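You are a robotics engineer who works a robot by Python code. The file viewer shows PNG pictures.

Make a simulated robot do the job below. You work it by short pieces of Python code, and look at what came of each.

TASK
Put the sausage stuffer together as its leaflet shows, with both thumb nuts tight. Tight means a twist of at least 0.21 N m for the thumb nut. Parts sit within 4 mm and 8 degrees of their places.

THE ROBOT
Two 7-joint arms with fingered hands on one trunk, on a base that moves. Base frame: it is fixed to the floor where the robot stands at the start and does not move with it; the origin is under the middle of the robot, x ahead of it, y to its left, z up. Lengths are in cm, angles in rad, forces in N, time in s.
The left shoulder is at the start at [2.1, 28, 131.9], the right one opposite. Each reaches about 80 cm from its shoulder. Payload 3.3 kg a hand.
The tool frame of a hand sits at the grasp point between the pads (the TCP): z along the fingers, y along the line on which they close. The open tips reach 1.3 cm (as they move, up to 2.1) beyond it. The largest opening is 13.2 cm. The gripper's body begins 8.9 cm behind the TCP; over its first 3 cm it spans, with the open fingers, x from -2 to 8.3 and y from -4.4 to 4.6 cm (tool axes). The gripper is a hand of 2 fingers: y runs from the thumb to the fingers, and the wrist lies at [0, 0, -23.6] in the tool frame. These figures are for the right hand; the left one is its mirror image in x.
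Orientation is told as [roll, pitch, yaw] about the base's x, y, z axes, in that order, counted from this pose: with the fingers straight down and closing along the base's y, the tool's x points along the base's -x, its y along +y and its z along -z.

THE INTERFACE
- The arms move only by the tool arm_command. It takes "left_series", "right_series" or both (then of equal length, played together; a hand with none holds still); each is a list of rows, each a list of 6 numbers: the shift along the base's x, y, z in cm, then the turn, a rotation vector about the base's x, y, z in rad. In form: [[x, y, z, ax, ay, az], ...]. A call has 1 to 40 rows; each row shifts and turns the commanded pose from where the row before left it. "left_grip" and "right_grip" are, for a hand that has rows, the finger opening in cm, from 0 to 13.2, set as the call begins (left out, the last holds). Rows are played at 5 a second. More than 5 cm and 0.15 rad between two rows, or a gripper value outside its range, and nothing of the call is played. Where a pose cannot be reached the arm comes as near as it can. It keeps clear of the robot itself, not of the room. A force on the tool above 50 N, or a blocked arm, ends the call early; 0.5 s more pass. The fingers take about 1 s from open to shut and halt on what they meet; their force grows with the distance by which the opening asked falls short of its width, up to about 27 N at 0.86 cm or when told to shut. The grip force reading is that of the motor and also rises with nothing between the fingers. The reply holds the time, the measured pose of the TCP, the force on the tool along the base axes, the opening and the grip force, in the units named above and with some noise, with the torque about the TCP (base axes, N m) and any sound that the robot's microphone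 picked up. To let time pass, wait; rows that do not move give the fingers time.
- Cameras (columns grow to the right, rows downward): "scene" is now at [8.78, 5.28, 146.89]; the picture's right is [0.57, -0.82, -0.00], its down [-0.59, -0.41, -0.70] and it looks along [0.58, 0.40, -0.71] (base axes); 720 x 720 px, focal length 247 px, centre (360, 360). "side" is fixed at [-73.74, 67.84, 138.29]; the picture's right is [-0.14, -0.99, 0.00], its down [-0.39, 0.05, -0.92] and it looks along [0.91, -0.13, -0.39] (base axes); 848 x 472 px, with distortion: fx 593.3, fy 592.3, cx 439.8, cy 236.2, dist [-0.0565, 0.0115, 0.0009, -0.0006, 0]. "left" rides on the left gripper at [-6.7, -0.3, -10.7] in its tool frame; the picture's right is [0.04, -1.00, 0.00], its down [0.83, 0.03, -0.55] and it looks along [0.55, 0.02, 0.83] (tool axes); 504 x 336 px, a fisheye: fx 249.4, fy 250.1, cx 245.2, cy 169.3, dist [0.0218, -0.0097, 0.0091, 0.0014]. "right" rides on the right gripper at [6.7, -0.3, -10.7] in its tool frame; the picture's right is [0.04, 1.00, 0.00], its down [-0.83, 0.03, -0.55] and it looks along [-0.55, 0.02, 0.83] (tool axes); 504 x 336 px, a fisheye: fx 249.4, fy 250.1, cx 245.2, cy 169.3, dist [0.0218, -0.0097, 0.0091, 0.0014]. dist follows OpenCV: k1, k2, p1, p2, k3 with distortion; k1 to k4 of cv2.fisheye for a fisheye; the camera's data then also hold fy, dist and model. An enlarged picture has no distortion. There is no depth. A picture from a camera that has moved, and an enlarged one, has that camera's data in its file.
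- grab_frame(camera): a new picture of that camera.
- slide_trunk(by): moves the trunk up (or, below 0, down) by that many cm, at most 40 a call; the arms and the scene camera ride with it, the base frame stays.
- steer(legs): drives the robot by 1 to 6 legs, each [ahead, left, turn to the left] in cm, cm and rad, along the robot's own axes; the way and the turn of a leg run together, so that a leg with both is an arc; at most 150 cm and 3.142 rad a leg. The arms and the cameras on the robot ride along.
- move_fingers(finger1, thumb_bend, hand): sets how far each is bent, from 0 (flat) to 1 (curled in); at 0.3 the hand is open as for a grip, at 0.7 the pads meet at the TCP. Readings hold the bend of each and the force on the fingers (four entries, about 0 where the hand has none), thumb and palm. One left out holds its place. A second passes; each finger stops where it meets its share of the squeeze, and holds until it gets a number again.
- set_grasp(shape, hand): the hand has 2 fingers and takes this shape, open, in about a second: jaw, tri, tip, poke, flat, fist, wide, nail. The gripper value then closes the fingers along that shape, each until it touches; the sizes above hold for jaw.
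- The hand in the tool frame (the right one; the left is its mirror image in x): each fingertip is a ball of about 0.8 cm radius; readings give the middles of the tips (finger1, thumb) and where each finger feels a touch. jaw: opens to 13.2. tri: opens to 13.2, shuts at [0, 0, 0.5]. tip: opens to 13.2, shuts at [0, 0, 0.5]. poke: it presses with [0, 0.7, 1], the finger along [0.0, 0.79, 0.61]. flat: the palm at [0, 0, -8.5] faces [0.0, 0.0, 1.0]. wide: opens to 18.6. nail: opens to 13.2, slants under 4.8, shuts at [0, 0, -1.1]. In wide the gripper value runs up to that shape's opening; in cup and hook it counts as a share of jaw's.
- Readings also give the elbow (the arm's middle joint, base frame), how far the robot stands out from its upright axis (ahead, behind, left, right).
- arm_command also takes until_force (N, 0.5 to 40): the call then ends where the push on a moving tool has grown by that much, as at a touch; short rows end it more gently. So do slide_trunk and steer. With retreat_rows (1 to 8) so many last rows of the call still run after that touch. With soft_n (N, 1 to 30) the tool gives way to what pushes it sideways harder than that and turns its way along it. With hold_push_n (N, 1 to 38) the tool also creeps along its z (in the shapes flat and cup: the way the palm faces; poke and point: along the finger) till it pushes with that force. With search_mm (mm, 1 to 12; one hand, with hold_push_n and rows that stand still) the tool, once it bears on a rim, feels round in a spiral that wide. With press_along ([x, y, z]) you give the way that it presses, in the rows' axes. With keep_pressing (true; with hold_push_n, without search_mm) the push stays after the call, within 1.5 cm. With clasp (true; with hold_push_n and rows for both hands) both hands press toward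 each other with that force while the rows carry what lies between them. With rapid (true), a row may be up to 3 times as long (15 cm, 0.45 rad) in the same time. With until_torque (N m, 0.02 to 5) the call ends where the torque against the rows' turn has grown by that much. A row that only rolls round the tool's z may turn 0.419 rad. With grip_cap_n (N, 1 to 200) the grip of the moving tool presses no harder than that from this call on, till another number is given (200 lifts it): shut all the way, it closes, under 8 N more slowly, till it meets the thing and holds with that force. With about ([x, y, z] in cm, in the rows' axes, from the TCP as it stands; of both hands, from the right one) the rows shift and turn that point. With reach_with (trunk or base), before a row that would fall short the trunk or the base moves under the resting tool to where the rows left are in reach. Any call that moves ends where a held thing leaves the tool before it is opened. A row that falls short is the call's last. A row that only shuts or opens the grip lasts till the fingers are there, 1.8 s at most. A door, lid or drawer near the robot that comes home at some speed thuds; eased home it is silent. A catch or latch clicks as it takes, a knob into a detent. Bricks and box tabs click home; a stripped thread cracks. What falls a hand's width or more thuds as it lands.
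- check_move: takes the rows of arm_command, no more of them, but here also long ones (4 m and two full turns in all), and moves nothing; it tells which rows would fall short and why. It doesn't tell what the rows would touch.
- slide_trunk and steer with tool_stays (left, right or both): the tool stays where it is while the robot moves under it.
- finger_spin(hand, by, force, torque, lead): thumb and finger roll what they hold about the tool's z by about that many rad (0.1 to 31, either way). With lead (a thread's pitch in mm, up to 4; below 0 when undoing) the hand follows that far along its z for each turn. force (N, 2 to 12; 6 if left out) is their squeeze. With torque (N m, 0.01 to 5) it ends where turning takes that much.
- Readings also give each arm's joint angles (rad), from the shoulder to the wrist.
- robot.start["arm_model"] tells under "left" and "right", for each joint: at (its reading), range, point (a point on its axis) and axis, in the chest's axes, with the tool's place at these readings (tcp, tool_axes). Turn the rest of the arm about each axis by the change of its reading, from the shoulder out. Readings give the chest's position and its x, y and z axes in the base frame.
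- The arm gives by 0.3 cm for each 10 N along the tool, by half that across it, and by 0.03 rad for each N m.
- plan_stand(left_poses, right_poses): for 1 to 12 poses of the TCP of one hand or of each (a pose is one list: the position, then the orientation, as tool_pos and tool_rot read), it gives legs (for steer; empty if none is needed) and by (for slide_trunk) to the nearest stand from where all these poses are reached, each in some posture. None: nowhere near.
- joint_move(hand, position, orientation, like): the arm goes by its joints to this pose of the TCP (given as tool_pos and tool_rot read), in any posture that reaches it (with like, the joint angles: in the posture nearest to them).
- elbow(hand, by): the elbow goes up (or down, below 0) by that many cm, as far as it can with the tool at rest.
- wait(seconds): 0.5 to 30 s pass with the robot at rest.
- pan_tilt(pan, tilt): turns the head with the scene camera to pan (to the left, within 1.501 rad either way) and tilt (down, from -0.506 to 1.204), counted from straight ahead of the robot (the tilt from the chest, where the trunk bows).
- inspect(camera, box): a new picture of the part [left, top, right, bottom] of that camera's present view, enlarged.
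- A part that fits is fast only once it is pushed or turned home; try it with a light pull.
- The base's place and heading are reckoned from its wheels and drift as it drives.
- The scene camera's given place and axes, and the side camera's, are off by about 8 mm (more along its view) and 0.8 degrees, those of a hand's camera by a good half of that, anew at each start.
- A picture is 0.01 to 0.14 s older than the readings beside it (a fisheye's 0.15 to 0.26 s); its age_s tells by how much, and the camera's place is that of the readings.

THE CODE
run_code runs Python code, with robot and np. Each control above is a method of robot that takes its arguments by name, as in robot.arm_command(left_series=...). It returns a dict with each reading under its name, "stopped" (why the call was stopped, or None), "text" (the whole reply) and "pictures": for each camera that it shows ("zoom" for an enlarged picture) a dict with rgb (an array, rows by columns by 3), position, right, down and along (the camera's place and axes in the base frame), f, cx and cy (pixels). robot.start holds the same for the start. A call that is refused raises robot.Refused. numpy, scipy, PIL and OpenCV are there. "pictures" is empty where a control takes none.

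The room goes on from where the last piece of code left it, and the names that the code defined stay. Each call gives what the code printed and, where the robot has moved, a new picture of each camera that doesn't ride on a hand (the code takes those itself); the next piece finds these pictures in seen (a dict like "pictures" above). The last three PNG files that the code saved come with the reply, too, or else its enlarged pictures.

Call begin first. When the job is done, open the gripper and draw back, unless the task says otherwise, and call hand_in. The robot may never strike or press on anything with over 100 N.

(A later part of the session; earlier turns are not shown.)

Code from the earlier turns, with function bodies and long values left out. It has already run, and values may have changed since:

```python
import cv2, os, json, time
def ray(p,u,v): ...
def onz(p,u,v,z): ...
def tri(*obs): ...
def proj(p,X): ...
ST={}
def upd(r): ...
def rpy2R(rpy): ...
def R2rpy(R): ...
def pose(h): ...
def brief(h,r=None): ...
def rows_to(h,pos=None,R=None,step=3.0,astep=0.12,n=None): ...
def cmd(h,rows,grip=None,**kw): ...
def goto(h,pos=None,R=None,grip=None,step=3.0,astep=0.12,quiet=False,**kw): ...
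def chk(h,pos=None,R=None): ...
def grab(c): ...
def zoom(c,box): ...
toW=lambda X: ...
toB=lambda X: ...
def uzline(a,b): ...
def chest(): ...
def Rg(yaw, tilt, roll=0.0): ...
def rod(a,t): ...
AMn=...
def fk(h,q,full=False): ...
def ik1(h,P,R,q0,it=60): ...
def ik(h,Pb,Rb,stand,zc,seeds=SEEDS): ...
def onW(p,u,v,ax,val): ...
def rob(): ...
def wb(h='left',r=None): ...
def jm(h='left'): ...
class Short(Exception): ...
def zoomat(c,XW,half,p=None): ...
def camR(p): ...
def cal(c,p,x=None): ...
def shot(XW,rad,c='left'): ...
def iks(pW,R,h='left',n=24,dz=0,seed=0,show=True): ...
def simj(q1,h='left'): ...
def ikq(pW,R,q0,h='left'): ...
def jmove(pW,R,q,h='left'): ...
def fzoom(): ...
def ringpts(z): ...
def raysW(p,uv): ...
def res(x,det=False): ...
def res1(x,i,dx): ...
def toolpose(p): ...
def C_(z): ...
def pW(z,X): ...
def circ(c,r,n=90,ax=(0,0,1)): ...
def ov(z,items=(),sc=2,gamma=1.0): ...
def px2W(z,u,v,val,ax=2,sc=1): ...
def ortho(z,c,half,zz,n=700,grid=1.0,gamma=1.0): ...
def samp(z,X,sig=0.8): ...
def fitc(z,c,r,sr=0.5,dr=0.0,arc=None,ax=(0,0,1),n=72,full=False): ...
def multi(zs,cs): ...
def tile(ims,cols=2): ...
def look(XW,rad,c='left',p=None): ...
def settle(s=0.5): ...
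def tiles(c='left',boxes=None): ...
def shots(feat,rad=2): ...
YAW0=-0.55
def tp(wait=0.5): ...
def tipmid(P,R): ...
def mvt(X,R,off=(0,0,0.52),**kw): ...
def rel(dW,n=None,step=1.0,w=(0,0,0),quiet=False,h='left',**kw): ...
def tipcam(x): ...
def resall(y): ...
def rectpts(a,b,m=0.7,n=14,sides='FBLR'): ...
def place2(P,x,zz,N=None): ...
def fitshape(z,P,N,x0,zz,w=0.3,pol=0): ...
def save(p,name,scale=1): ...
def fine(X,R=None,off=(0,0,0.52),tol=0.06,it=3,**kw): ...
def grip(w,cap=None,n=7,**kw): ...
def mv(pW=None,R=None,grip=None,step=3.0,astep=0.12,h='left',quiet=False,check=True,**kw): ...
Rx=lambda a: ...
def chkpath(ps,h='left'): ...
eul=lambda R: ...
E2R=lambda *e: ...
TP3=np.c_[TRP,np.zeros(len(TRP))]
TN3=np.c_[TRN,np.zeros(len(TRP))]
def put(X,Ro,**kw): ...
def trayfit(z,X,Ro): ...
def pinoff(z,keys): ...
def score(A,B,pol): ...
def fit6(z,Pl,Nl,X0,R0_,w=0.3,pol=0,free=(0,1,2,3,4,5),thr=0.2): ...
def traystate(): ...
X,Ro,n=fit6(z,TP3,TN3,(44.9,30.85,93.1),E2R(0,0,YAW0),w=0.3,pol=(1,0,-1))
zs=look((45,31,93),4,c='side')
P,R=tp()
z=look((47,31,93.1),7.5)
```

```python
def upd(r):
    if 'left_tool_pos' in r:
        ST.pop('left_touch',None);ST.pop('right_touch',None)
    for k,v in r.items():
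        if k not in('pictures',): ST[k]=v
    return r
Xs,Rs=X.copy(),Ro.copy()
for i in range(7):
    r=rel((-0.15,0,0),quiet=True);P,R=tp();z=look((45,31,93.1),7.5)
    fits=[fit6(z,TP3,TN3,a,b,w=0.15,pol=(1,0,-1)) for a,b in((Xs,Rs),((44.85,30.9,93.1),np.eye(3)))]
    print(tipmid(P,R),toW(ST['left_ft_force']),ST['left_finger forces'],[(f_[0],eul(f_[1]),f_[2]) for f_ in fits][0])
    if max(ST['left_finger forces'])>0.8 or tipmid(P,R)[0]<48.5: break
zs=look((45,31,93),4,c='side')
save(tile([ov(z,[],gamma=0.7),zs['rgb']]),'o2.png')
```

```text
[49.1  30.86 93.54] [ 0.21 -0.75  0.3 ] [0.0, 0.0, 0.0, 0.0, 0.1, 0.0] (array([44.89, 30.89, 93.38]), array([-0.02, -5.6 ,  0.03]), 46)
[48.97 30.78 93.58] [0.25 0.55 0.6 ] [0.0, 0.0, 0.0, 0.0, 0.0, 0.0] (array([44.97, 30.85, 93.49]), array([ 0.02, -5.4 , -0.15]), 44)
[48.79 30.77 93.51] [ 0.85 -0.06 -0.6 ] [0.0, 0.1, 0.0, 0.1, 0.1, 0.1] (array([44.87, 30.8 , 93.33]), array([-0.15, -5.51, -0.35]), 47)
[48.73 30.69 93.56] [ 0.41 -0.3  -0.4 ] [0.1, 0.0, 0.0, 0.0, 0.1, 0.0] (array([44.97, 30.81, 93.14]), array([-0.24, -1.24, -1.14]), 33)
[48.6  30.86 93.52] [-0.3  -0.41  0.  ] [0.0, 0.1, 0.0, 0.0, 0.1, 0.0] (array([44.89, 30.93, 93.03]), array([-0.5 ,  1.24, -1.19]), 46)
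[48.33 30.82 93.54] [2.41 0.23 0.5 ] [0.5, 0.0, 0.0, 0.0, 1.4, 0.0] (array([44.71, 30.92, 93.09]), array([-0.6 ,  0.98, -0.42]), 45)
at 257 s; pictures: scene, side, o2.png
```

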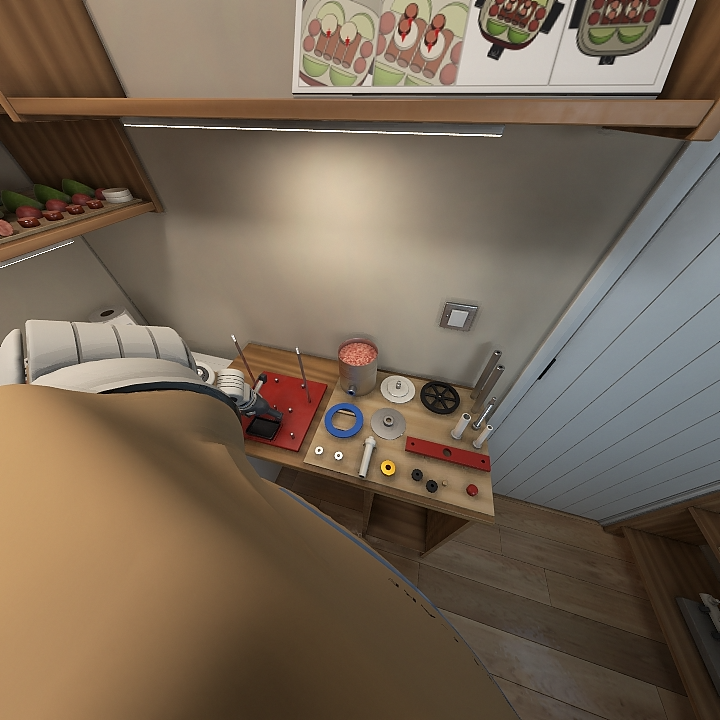

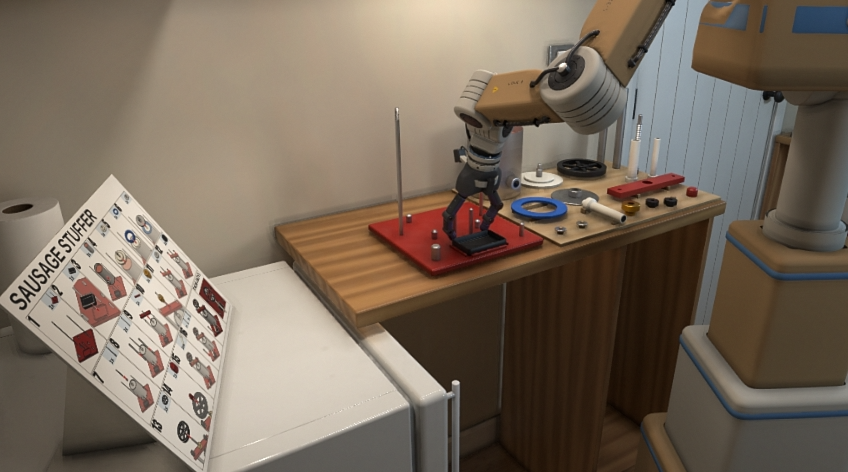

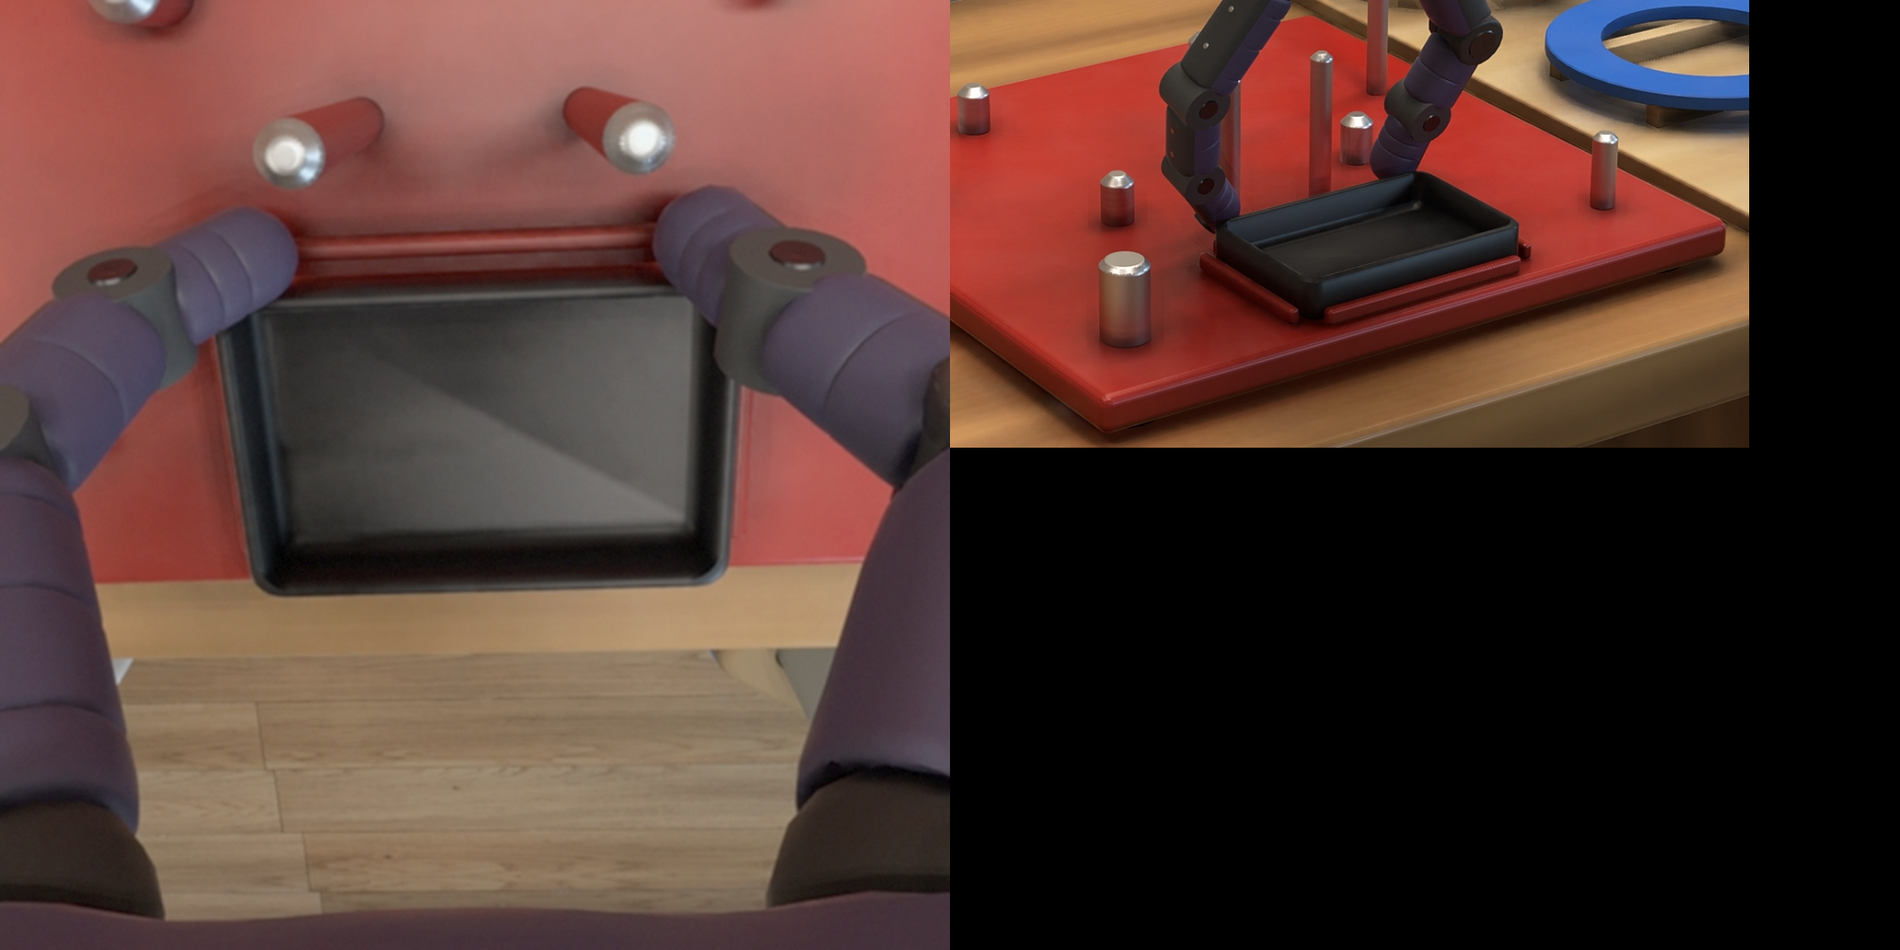

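```python
rel((0.6,0,0.3),step=0.4,quiet=True);rel((0,0,6),step=1.5)
chkpath([((52,31,104),Rg(-5,28)),((59,31,112),Rg(-5,38)),((63,31,123),Rg(-5,48)),((64,8,122),Rg(-20,45)),((68,7.5,114),Rg(-10,30))])
mv((52,31,104),Rg(-5,28));jm()
mv((59,31,112),Rg(-5,38));jm()
r=upd(robot.elbow(hand='left',by=-12));jm()
```

```text
t 259.0 W [ 48.85  31.01 100.18] roll,tilt,yaw [-0.06 16.33 -0.52] F [ 0.4 -1.   0.6] M [ 0.02 -0.01  0.  ] w 5.76 gf 0.0 stop: None
left hand would fall short: row 3, 4, 5 (row 3: joint 5, 7 at its end (1 is at the shoulder); short by 8.6 cm and 0.122 rad; another posture of the arm reaches the last pose; with reach_with the robot looks for a place from which the rows are in reach)
t 259.9 W [ 51.98  30.74 104.12] roll,tilt,yaw [ 0.17 27.79 -4.7 ] F [-0.4  0.3 -0.3] M [-0.02  0.02  0.03] w 5.76 gf 0.1 stop: None
q [-0.65  0.49  0.95  1.97 -1.23 -0.7   2.86] margin [0.5  0.89 1.61 0.55 0.24 1.31 0.14] elbow [ 17.83  34.72 126.7 ] chest z 147.09
t 261.3 W [ 59.25  30.83 112.  ] roll,tilt,yaw [-0.17 37.99 -5.16] F [-0.4  0.1  0.2] M [-0.02  0.03 -0.01] w 5.76 gf 0.0 stop: None
q [-0.59  0.64  1.04  2.   -1.27 -0.63  2.97] margin [0.57 1.04 1.52 0.52 0.19 1.38 0.03] elbow [ 21.95  36.41 128.02] chest z 147.27
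q [-0.44  0.56  1.11  1.98 -1.43 -0.69  2.92] margin [0.71 0.96 1.46 0.54 0.04 1.32 0.09] elbow [ 23.07  34.03 125.9 ] chest z 147.39
at 262 s; pictures: scene, side
```

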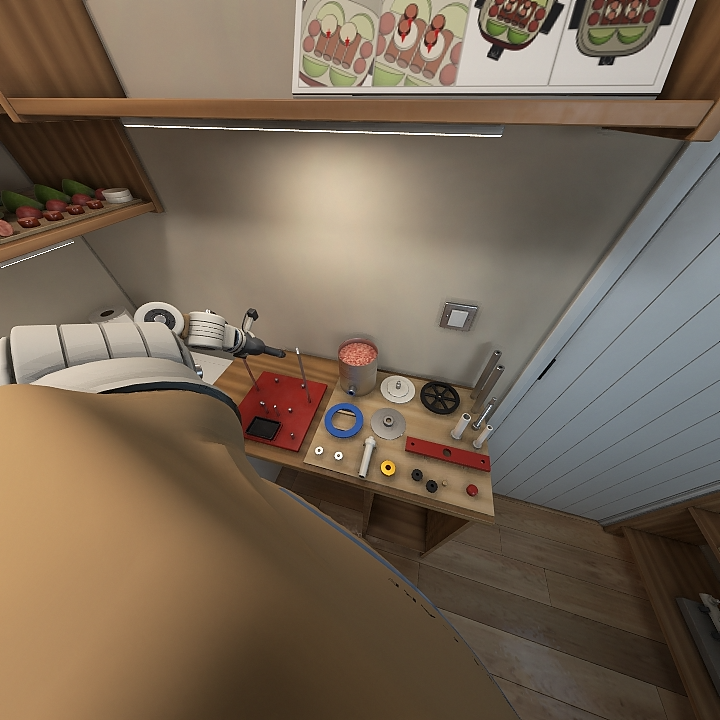

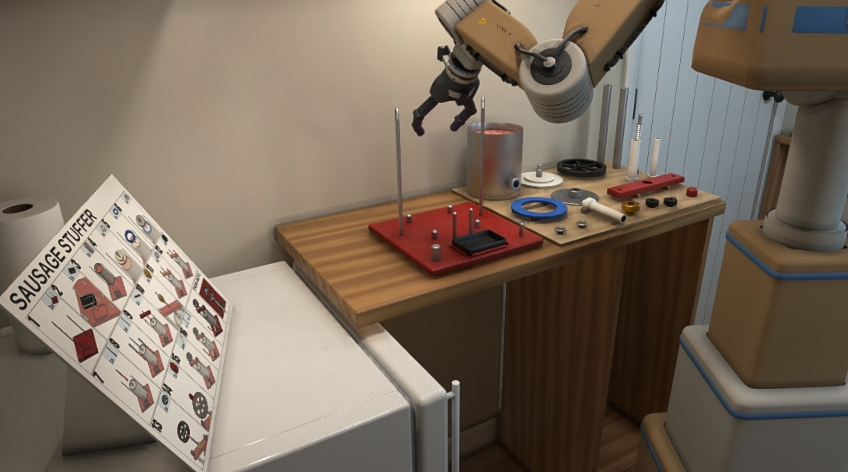

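```python
def roll(a,h='left',step=0.3,**kw):
    P,R=pose(h);n=int(np.ceil(abs(a)/step));r=cmd(h,[np.r_[0,0,0,R[:,2]*a/n]]*n,**kw);wb(h,r);jm(h);return r
mv((60,31,114),Rg(-5,42),grip=2)
roll(np.pi)
r=upd(robot.elbow(hand='left',by=18));wb();jm()
```

```text
t 262.7 W [ 59.81  31.07 113.99] roll,tilt,yaw [-0.11 41.77 -4.81] F [ 0.1 -0.4 -0.3] M [-0.05  0.02 -0.06] w 2.61 gf 0.5 stop: None
t 265.4 W [ 59.85  31.22 113.97] roll,tilt,yaw [  0.11 -41.65 174.99] F [-0.1 -0.6  0.3] M [-0.02  0.04  0.02] w 2.04 gf 0.0 stop: None
q [-0.85  0.74  1.02  2.05 -0.99 -0.53 -0.1 ] margin [0.3  1.14 1.54 0.46 0.48 1.48 2.9 ] elbow [ 20.49  39.59 133.05] chest z 147.29
t 266.3 W [ 59.88  31.23 113.96] roll,tilt,yaw [  0.4  -41.54 175.39] F [-0.4  0.3  0.7] M [-0.02 -0.   -0.01] w 2.04 gf 0.0 stop: None
q [-1.13  0.87  1.    2.07 -0.72 -0.47  0.  ] margin [0.02 1.28 1.57 0.45 0.75 1.53 3.  ] elbow [ 21.2   42.12 138.68] chest z 147.2
at 266 s; pictures: scene, side
```

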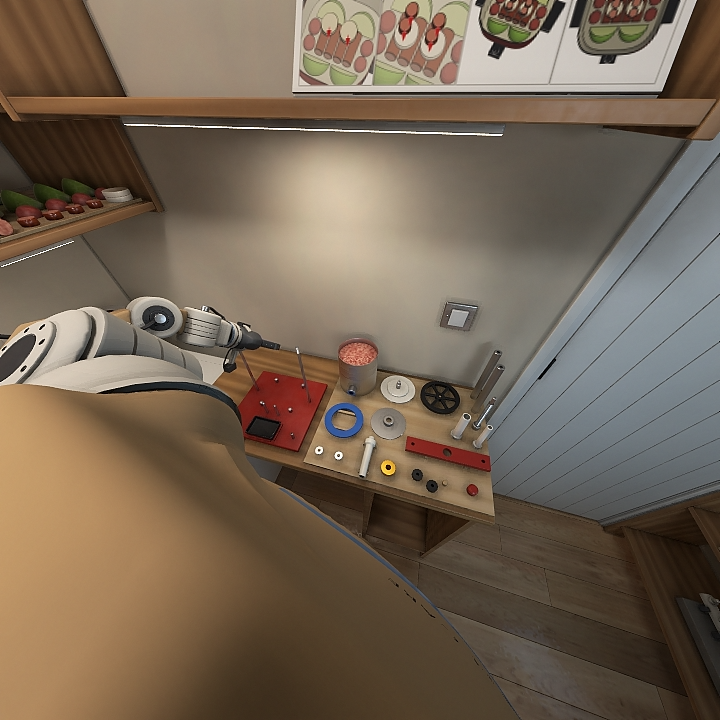

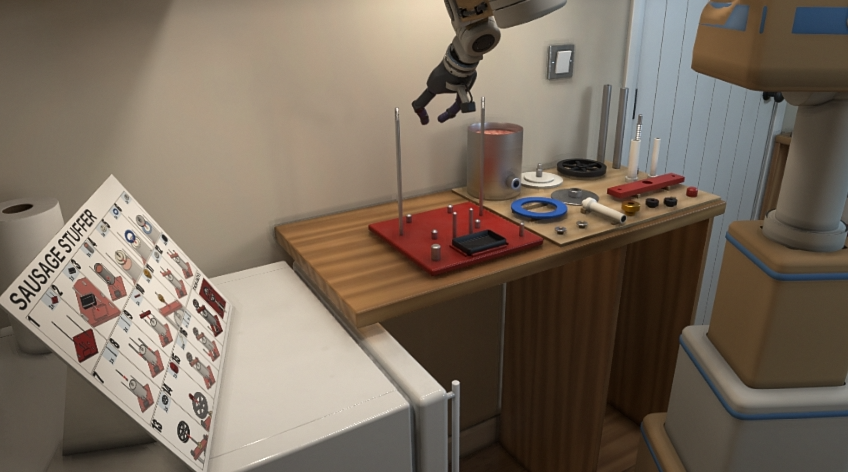

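```python
def bodypts(q,h='left',dz=0,wid=None):
    c,C=chest();c=c+[0,0,dz];P,Rt,pts,_=fk(h,q,True);wid=ST[h+'_width'] if wid is None else wid;y=wid/2+0.85;yk=max(y+0.5,4.3)
    L=[(P+Rt@np.array(t),r) for t,r in [((0,y,0.5),1.2),((0,-y,0.5),1.2),((0,yk,-4),1.4),((0,-yk,-4),1.4),((0,2.5,-10.5),2.8),((0,-2.5,-10.5),2.8),((-6.7,0,-11.5),2.3),((-4,0,-13),2),((0,0,-15),4),((0,0,-19),4)]]
    L+=[(pts[5],5.5),(pts[4],6),(pts[3],7)]+[(pts[3]+(pts[4]-pts[3])*t,5) for t in(0.33,0.66)]
    return np.array([toW(c+C@p) for p,_ in L]),np.array([r for _,r in L])
OBST={'rodL':((57.97,40.55),0.4,117.3),'rodR':((57.8,21.05),0.4,117.3),'can':((70.5,7.5),6.7,107),'sl1':((68.9,-33.6),1.1,113),'sl2':((74.8,-33.6),1.1,113),'spn':((62.7,-33.7),0.7,106.3),'nzK':((58.2,-27.5),1.3,101.3),'nzT':((56.3,-33.5),1,101.3)}
def clear(q,dz=0,wid=None,skip=()):
    X,r=bodypts(q,dz=dz,wid=wid);out={}
    for k,(c,rad,top) in OBST.items():
        if k in skip: continue
        out[k]=(np.hypot(np.maximum(np.linalg.norm(X[:,:2]-c,axis=1)-rad,0),np.maximum(X[:,2]-top,0))-r).min()
    out['wall']=(80.5-X[:,0]-r).min();out['shelf']=(np.hypot(np.maximum(58-X[:,0],0),np.maximum(159.8-X[:,2],0))-r).min()
    out['counter']=(np.hypot(np.maximum(37-X[:,0],0),np.maximum(X[:,2]-94,0))-r).min()
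    k=min(out,key=out.get);return round(float(out[k]),1),k
def simj(q1,h='left',n=11):
    q0=np.array(ST[h+'_joint angles']);c,C=chest()
    for s_ in np.linspace(0,1,n):
        q=q0+(q1-q0)*s_;print('   tcp',toW(c+C@fk(h,q)[0]),clear(q))
rel((0,0,9),step=2);jm()
q,e,m=ikq((64,8,122),Rg(10,25),[1.4,0.9,-2.0,1.8,-0.7,-0.4,-1.8]);print(q,e,m);simj(q)
```

```text
t 267.7 W [ 59.84  31.51 123.29] roll,tilt,yaw [  0.46 -41.6  175.39] F [-0.5  0.7 -0.6] M [ 0.05 -0.02 -0.01] w 2.04 gf 0.1 stop: None
q [-1.    0.92  1.4   2.18 -1.3  -0.39  0.29] margin [0.15 1.32 1.17 0.33 0.17 1.62 2.71] elbow [ 23.3   42.07 138.46] chest z 147.26
[ 2.11  0.95 -2.23  1.96 -1.31 -0.23 -1.48] 1.170821564645846e-15 0.1600236612006889
   tcp [ 59.44  31.32 123.44] (8.1, 'rodL')
   tcp [ 59.57  21.91 118.77] (0.6, 'rodR')
   tcp [ 58.96  11.74 116.73] (3.3, 'rodR')
   tcp [ 57.33   2.46 116.56] (8.3, 'rodR')
   tcp [ 54.97  -4.73 117.15] (12.5, 'rodR')
   tcp [ 52.76  -9.17 117.54] (14.5, 'shelf')
   tcp [ 51.74 -10.7  117.4 ] (12.6, 'shelf')
   tcp [ 52.65  -9.48 117.07] (10.9, 'shelf')
   tcp [ 55.58  -5.77 117.32] (9.2, 'shelf')
   tcp [ 59.8    0.15 118.88] (5.8, 'shelf')
   tcp [ 64.   8. 122.] (4.5, 'shelf')
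at 268 s; pictures: scene, side
```

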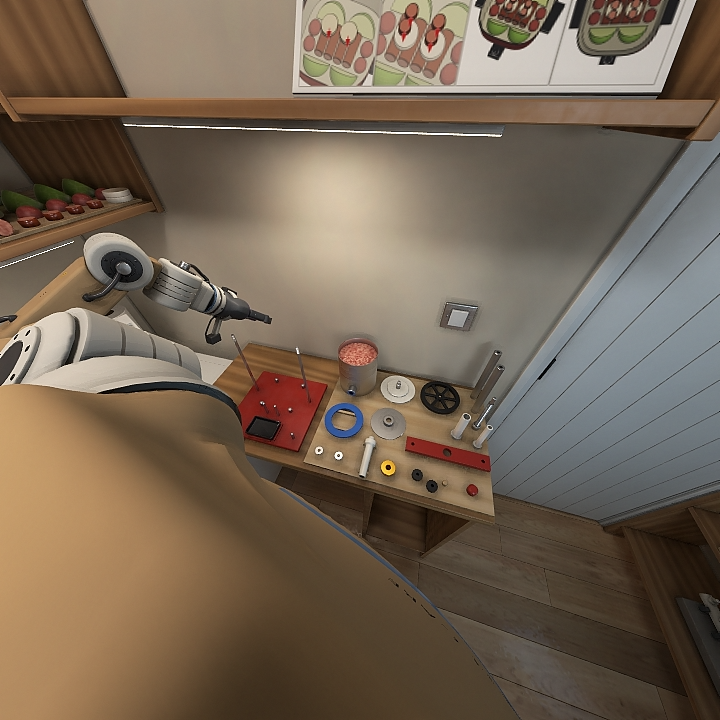

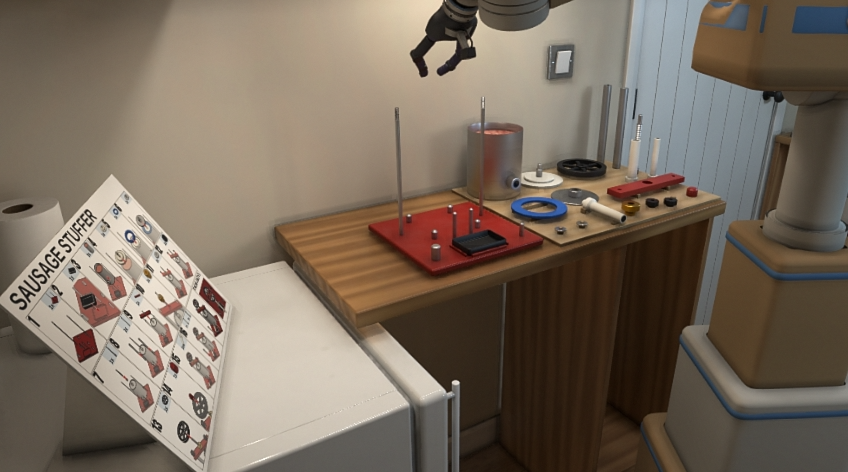

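```python
mv((66,6,123),Rg(-20,45,180));jm()
r=upd(robot.elbow(hand='left',by=15));wb();jm()
q,e,m=ikq((68,6,117),Rg(10,25),[1.4,0.9,-2.0,1.8,-0.7,-0.4,-1.8]);print(q,e,m);simj(q)
```

```text
t 270.1 W [ 65.72   5.87 122.73] roll,tilt,yaw [ -0.46 -44.75 159.75] F [-0.2  0.2 -0.4] M [0.01 0.02 0.05] w 2.08 gf 0.1 stop: None
q [-0.89  1.87  0.65  2.22 -0.79 -0.67  0.89] margin [0.26 0.69 1.92 0.29 0.68 1.33 2.11] elbow [ 43.43  32.64 152.55] chest z 147.63
t 271.6 W [ 65.76   5.63 122.64] roll,tilt,yaw [ -0.46 -44.75 159.75] F [ 0.1 -0.6 -0.3] M [ 0.   -0.02 -0.04] w 2.08 gf 0.0 stop: None
q [-0.64  2.51 -0.17  2.24 -0.04 -0.62  1.09] margin [0.51 0.06 2.39 0.28 1.42 1.38 1.92] elbow [ 44.32  21.08 164.47] chest z 147.3
[ 1.86  0.88 -2.14  1.7  -1.19 -0.29 -1.63] 6.226312147465429e-16 0.2807462906390803
   tcp [ 65.49   5.62 122.98] (6.9, 'shelf')
   tcp [ 69.08  15.88 126.15] (7.9, 'shelf')
   tcp [ 69.04  24.03 125.69] (9.0, 'shelf')
   tcp [ 67.2   28.35 122.02] (6.8, 'rodR')
   tcp [ 64.99  28.25 116.77] (2.8, 'rodR')
   tcp [ 63.16  24.47 111.83] (-0.7, 'rodR')
   tcp [ 61.95  18.68 108.51] (-0.4, 'rodR')
   tcp [ 61.49  12.78 107.32] (-1.8, 'rodR')
   tcp [ 62.13   8.27 108.24] (0.2, 'can')
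   tcp [ 64.29   5.96 111.31] (2.2, 'can')
   tcp [ 67.99   6.   117.  ] (4.8, 'shelf')
at 272 s; pictures: scene, side
```

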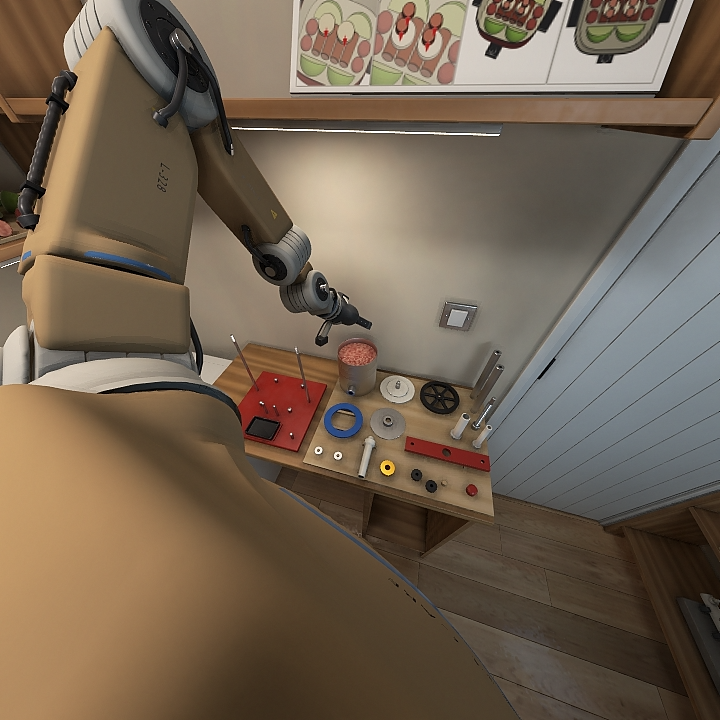

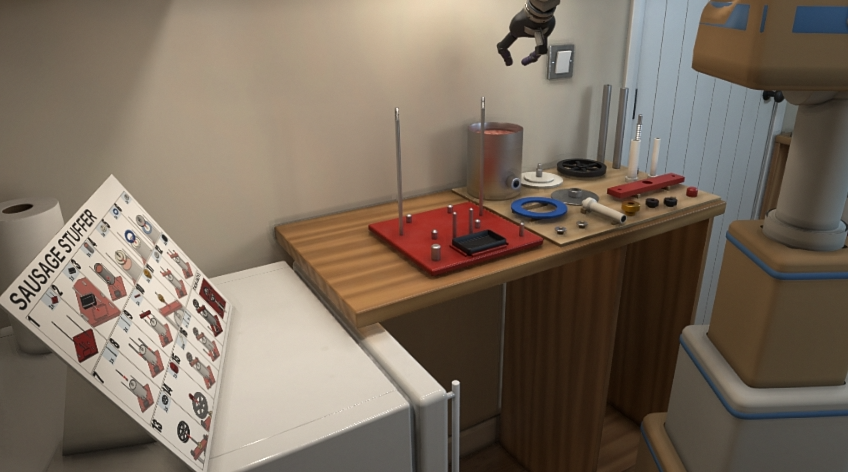

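```python
def segclear(qa,qb,n=13,**kw):
    return min((clear(qa+(qb-qa)*s_,**kw) for s_ in np.linspace(0,1,n)),key=lambda t:t[0])
def segdev(qa,qb,n=13):
    P=np.array([fk('left',qa+(qb-qa)*s_)[0] for s_ in np.linspace(0,1,n)]);L=P[0]+(P[-1]-P[0])*np.linspace(0,1,n)[:,None]
    return np.linalg.norm(P-L,axis=1).max(), min(P[0,2],P[-1,2])-P[:,2].min()
def qpose(q,dz=0):
    c,C=chest();P,Rt=fk('left',q);return toW(c+[0,0,dz]+C@P),C@Rt
def plan_joint(qt,q0=None,need=4,tries=1500,seed=0):
    q0=np.array(ST['left_joint angles']) if q0 is None else q0;rg=AMn['left']['rg'];rs=np.random.RandomState(seed)
    def ok(a,b):
        d=segdev(a,b)
        return segclear(a,b)[0] if d[0]<14 and d[1]<3.5 else -9
    if ok(q0,qt)>=need: return [qt]
    best=(-99,None)
    for i in range(tries):
        qm=np.clip((q0+qt)/2+rs.randn(7)*[0.35,0.3,0.35,0.25,0.35,0.35,0.2],rg[:,0]+0.15,rg[:,1]-0.15)
        if clear(qm)[0]<max(need,best[0]) or qpose(qm)[0][0]<40: continue
        sc=ok(q0,qm)
        if sc>best[0]: sc=min(sc,ok(qm,qt))
        if sc>best[0]: best=(sc,qm)
        if best[0]>need+1.5: break
    print('best clearance',best[0]);return [best[1],qt] if best[0]>=need else None
qt,e,m=ikq((66,6,119),Rg(10,30),[1.4,0.9,-2.0,1.8,-0.7,-0.4,-1.8]);print(qt,m,clear(qt))
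t0=time.time();pl=plan_joint(qt);print(time.time()-t0)
if pl:
    qa=np.array(ST['left_joint angles'])
    for q in pl: print(q,qpose(q)[0],segclear(qa,q),segdev(qa,q));qa=q
```

```text
[ 1.95  0.88 -2.19  1.9  -1.25 -0.4  -1.44] 0.214293851841439 (4.1, 'shelf')
best clearance 4.1
7.221911430358887
[ 1.34  1.57 -1.44  2.36 -0.13  0.14  0.  ] [ 49.18 -11.23 139.44] (6.9, 'shelf') (np.float64(13.83692958260632), np.float64(0.0))
[ 1.95  0.88 -2.19  1.9  -1.25 -0.4  -1.44] [ 65.99   6.   119.  ] (4.1, 'shelf') (np.float64(10.867224569635496), np.float64(2.429283849175139))
at 272 s; pictures: none, as the robot has not moved
```

```python
FKOFF=toW(pose('left')[0])-qpose(np.array(ST['left_joint angles']))[0];print(FKOFF)
def runjoint(pl):
    for q in pl:
        X,R=qpose(q);r=jmove(X+FKOFF,R,q)
        if r['stopped']: raise Short(r['stopped'])
runjoint(pl)
settle();ca=look((70.5,7.5,106.5),9);save(ortho(ca,(69.5,7.5),9,106.5,n=900),'o.png')
```

```text
[ 0.27  0.   -0.34]
t 275.0 W [ 49.49 -11.28 138.89] roll,tilt,yaw [ 29.68 -77.23 124.33] F [-0.5 -0.6 -0.6] M [0.02 0.02 0.  ] w 2.08 gf 0.1 stop: None
q [ 0.95  1.55 -1.07  2.36 -0.13  0.13 -0.01] margin [2.02 1.01 1.5  0.15 1.33 1.87 2.99] elbow [ 39.09  37.7  147.14] chest z 147.47
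t 277.1 W [ 66.21   6.12 118.78] roll,tilt,yaw [-0.06 30.02 10.03] F [0.6 1.1 0.1] M [ 0.01 -0.02 -0.01] w 2.09 gf 0.1 stop: None
q [ 1.9   0.9  -2.13  1.9  -1.29 -0.43 -1.45] margin [1.07 1.3  0.44 0.61 0.18 1.58 1.55] elbow [ 48.83  22.48 152.88] chest z 147.72
at 278 s; pictures: scene, side, o.png
```

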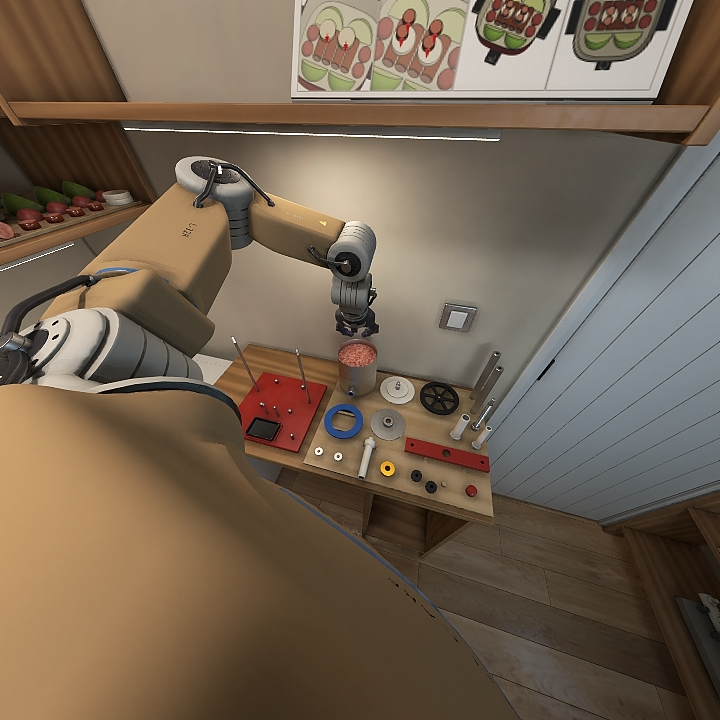

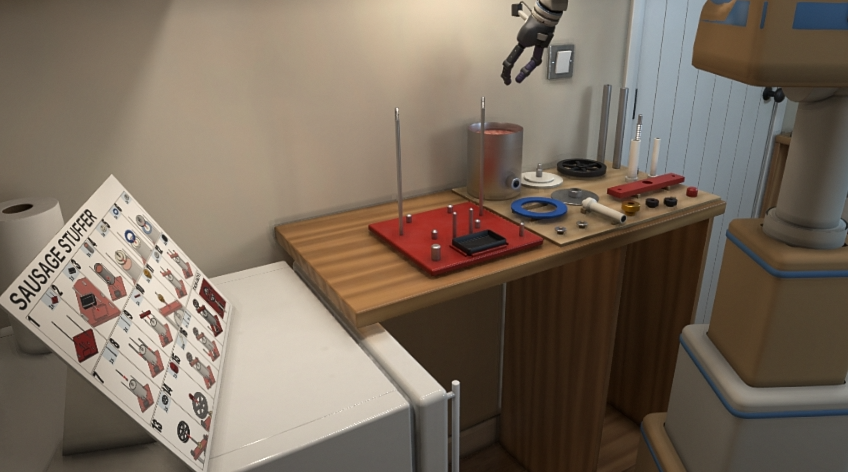

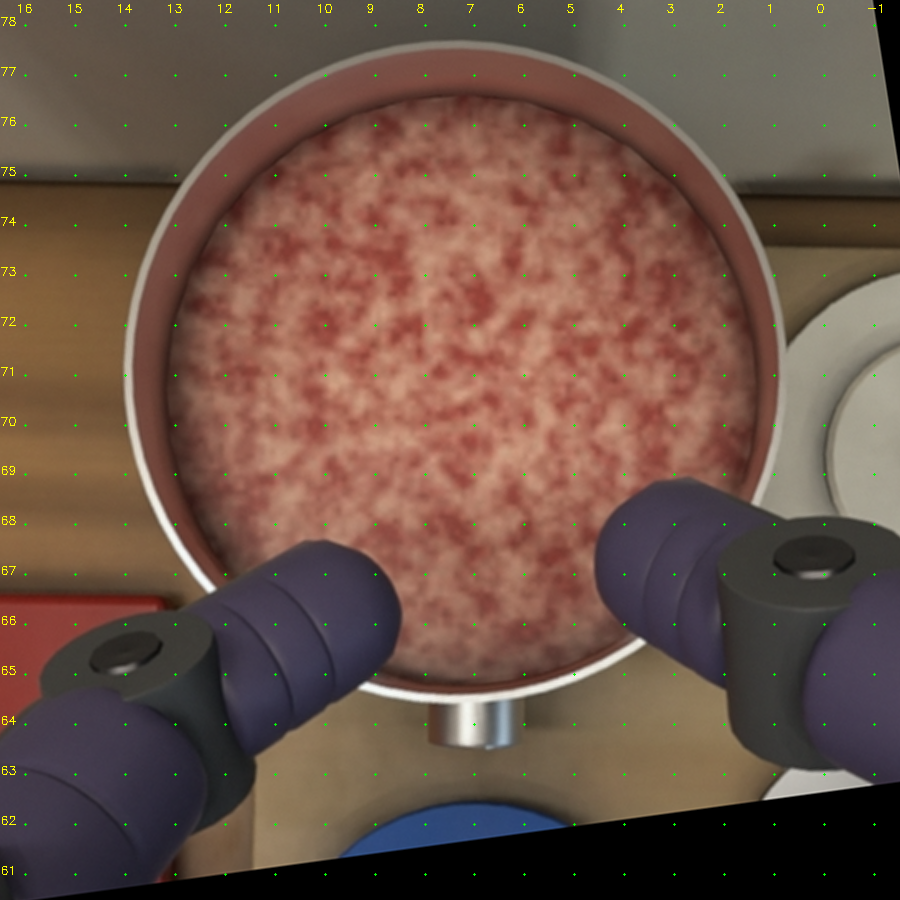

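```python
mv((60,5,110),Rg(0,32),grip=8);jm();settle()
p=grab('left');cb=look((70.9,7.4,106.5),8,p=p);sb=look((63,7.5,95.5),2.5,p=p)
mv((66,6,112),Rg(20,28));mv((71,7.4,112),Rg(35,22));jm()
upd(robot.set_grasp(shape='wide',hand='left'));grip(15.5,n=6);settle()
cc=look((70.9,7.4,106.5),8)
cs=[fitc(z,(71,7.4,106.5),6.6,sr=0.6,dr=0.15) for z in(ca,cb,cc)];print(cs)
CANP,e=multi([ca,cb,cc],[c_[0] for c_ in cs]);print(CANP,e)
save(tile([ov(cb,[circ(cs[1][0],cs[1][1])],1),ov(cc,[circ(cs[2][0],cs[2][1])],1),ortho(sb,(63.2,7.4),2.5,95.5,n=504),look((66,7.4,97),5,c='side')['rgb'][:,100:604]],2),'o.png')
```

```text
t 278.9 W [ 59.92   5.04 110.01] roll,tilt,yaw [ 0.29 32.03 -0.06] F [ 0.4 -0.3  0. ] M [ 0.   -0.02 -0.03] w 7.9 gf 0.1 stop: None
q [ 1.61  0.89 -2.16  2.07 -1.12 -0.79 -1.46] margin [1.36 1.29 0.41 0.45 0.34 1.22 1.55] elbow [ 49.55  21.96 147.24] chest z 147.83
t 280.5 W [ 66.04   6.11 112.13] roll,tilt,yaw [-0.06 28.07 20.23] F [-0.1  0.2  0.1] M [-0.03  0.01 -0.02] w 7.94 gf 0.0 stop: None
t 281.6 W [ 70.84   7.26 111.8 ] roll,tilt,yaw [-0.11 22.29 34.89] F [-0.5  0.4 -0.8] M [0.   0.03 0.01] w 7.94 gf 0.0 stop: None
q [ 1.62  0.7  -2.03  1.24 -1.23 -0.21 -1.42] margin [1.34 1.1  0.54 1.21 0.23 1.79 1.58] elbow [ 50.43  16.25 147.95] chest z 147.83
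t 285.5 W [ 70.97   7.2  112.  ] roll,tilt,yaw [-0.17 22.29 34.89] F [-0.4 -0.   0.7] M [-0.03  0.01 -0.01] w 15.54 gf 0.0 stop: None
  fingers [0.0, 0.0, 0.0, 0.0, 0.0, 0.1] [[0.05, 8.5, -0.09], [-0.03, -8.57, -0.31]]
[(array([ 71.07,   7.39, 106.5 ]), 6.464, 60), (array([ 71.27,   7.44, 106.5 ]), 6.493, 43), (array([ 71.08,   7.4 , 106.5 ]), 6.476, 72)]
[ 71.07   7.39 106.73] [0.05 0.02 0.03]
at 286 s; pictures: scene, side, o.png
```

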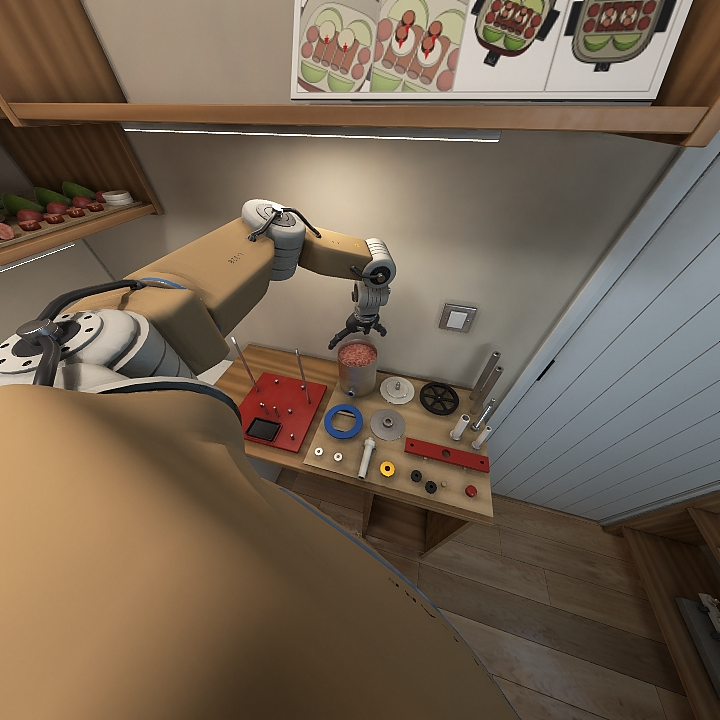

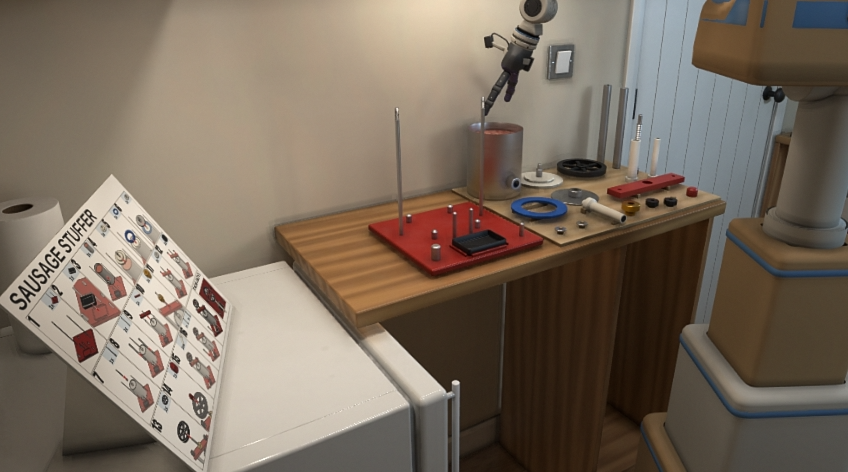

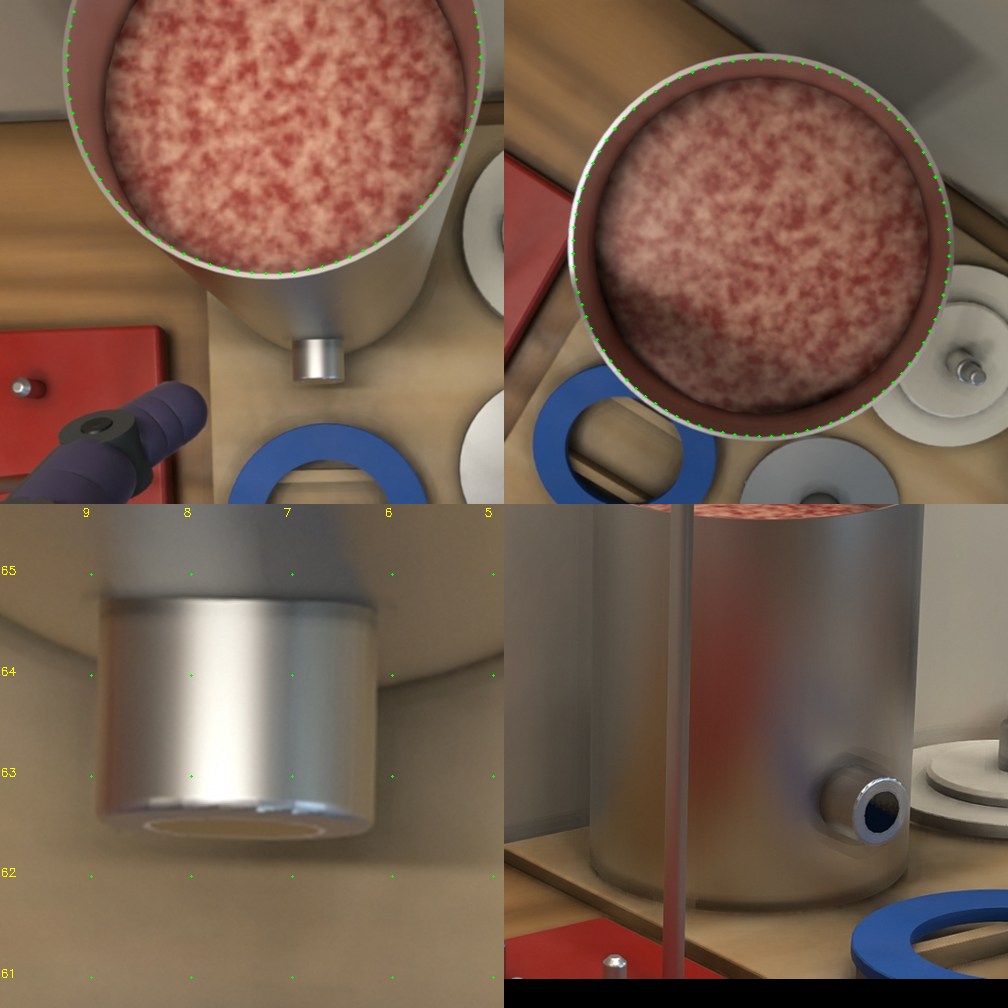

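```python
def fingerprofile(c='scene'):
    P,R=tp();z=look(P-R[:,2]*4,11,c=c)
    n=700;ys=np.linspace(11,-11,n);zs_=np.linspace(-14,4,int(n*18/22));Y,Z=np.meshgrid(ys,zs_)
    tips=np.array(ST['left_fingertips'])
    uv=pW(z,P+Y.ravel()[:,None]*R[:,1]+Z.ravel()[:,None]*R[:,2]).reshape(*Y.shape,2).astype(np.float32)
    im=cv2.remap(z['rgb'],uv[...,0],uv[...,1],cv2.INTER_CUBIC);im=(255*(im/255.)**0.6).astype(np.uint8);k=n/22
    for y in range(-10,11):
        for zz in range(-13,4): cv2.circle(im,(int((11-y)*k),int((zz+14)*k)),1,(0,255,0) if y%5 and zz%5 else (255,255,0),-1)
    for t in tips: cv2.circle(im,(int((11-t[1])*k),int((t[2]+14)*k)),int(0.8*k),(255,0,255),1)
    return im
mv((70,7.4,112),Rg(20,5));ims=[]
for w in (14.5,13.0,12):
    grip(w,n=5);ims.append(fingerprofile())
upd(robot.set_grasp(shape='jaw',hand='left'));grip(13.0,n=4);ims.append(fingerprofile())
save(tile(ims,2),'o.png')
```

```text
t 287.4 W [ 69.94   7.59 111.97] roll,tilt,yaw [-0.17  4.81 19.88] F [-0.2  0.2  0.1] M [ 0.02 -0.02  0.03] w 15.54 gf 0.1 stop: None
t 289.5 W [ 70.     7.49 112.02] roll,tilt,yaw [-0.06  4.93 20.  ] F [-0.2 -0.5 -0.7] M [ 0.01 -0.01  0.02] w 14.2 gf 0.1 stop: None
  fingers [0.0, 0.0, 0.1, 0.0, 0.1, 0.1] [[-0.03, 8.06, 0.23], [-0.04, -8.17, 0.08]]
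t 291.6 W [ 69.99   7.5  112.02] roll,tilt,yaw [-0.06  4.76 20.  ] F [ 0.7 -0.7 -0.4] M [ 0.01 -0.02  0.  ] w 12.98 gf 0.1 stop: None
  fingers [0.0, 0.0, 0.0, 0.0, 0.0, 0.0] [[0.01, 7.28, 0.48], [-0.02, -7.34, 0.5]]
t 293.6 W [ 69.99   7.5  112.02] roll,tilt,yaw [-0.06  4.76 20.  ] F [ 0.5  0.6 -0.9] M [0.01 0.02 0.04] w 11.92 gf 0.1 stop: None
  fingers [0.0, 0.1, 0.0, 0.0, 0.0, 0.0] [[0.04, 6.67, 0.59], [0.04, -6.93, 0.51]]
t 295.9 W [ 69.99   7.5  112.02] roll,tilt,yaw [-0.06  4.76 20.  ] F [-0.  -0.3 -0.4] M [ 0.03 -0.    0.  ] w 13.0 gf 0.1 stop: None
  fingers [0.0, 0.1, 0.0, 0.0, 0.0, 0.0] [[-0.06, 7.22, 0.54], [0.01, -7.26, 0.55]]
at 296 s; pictures: scene, side, o.png
```

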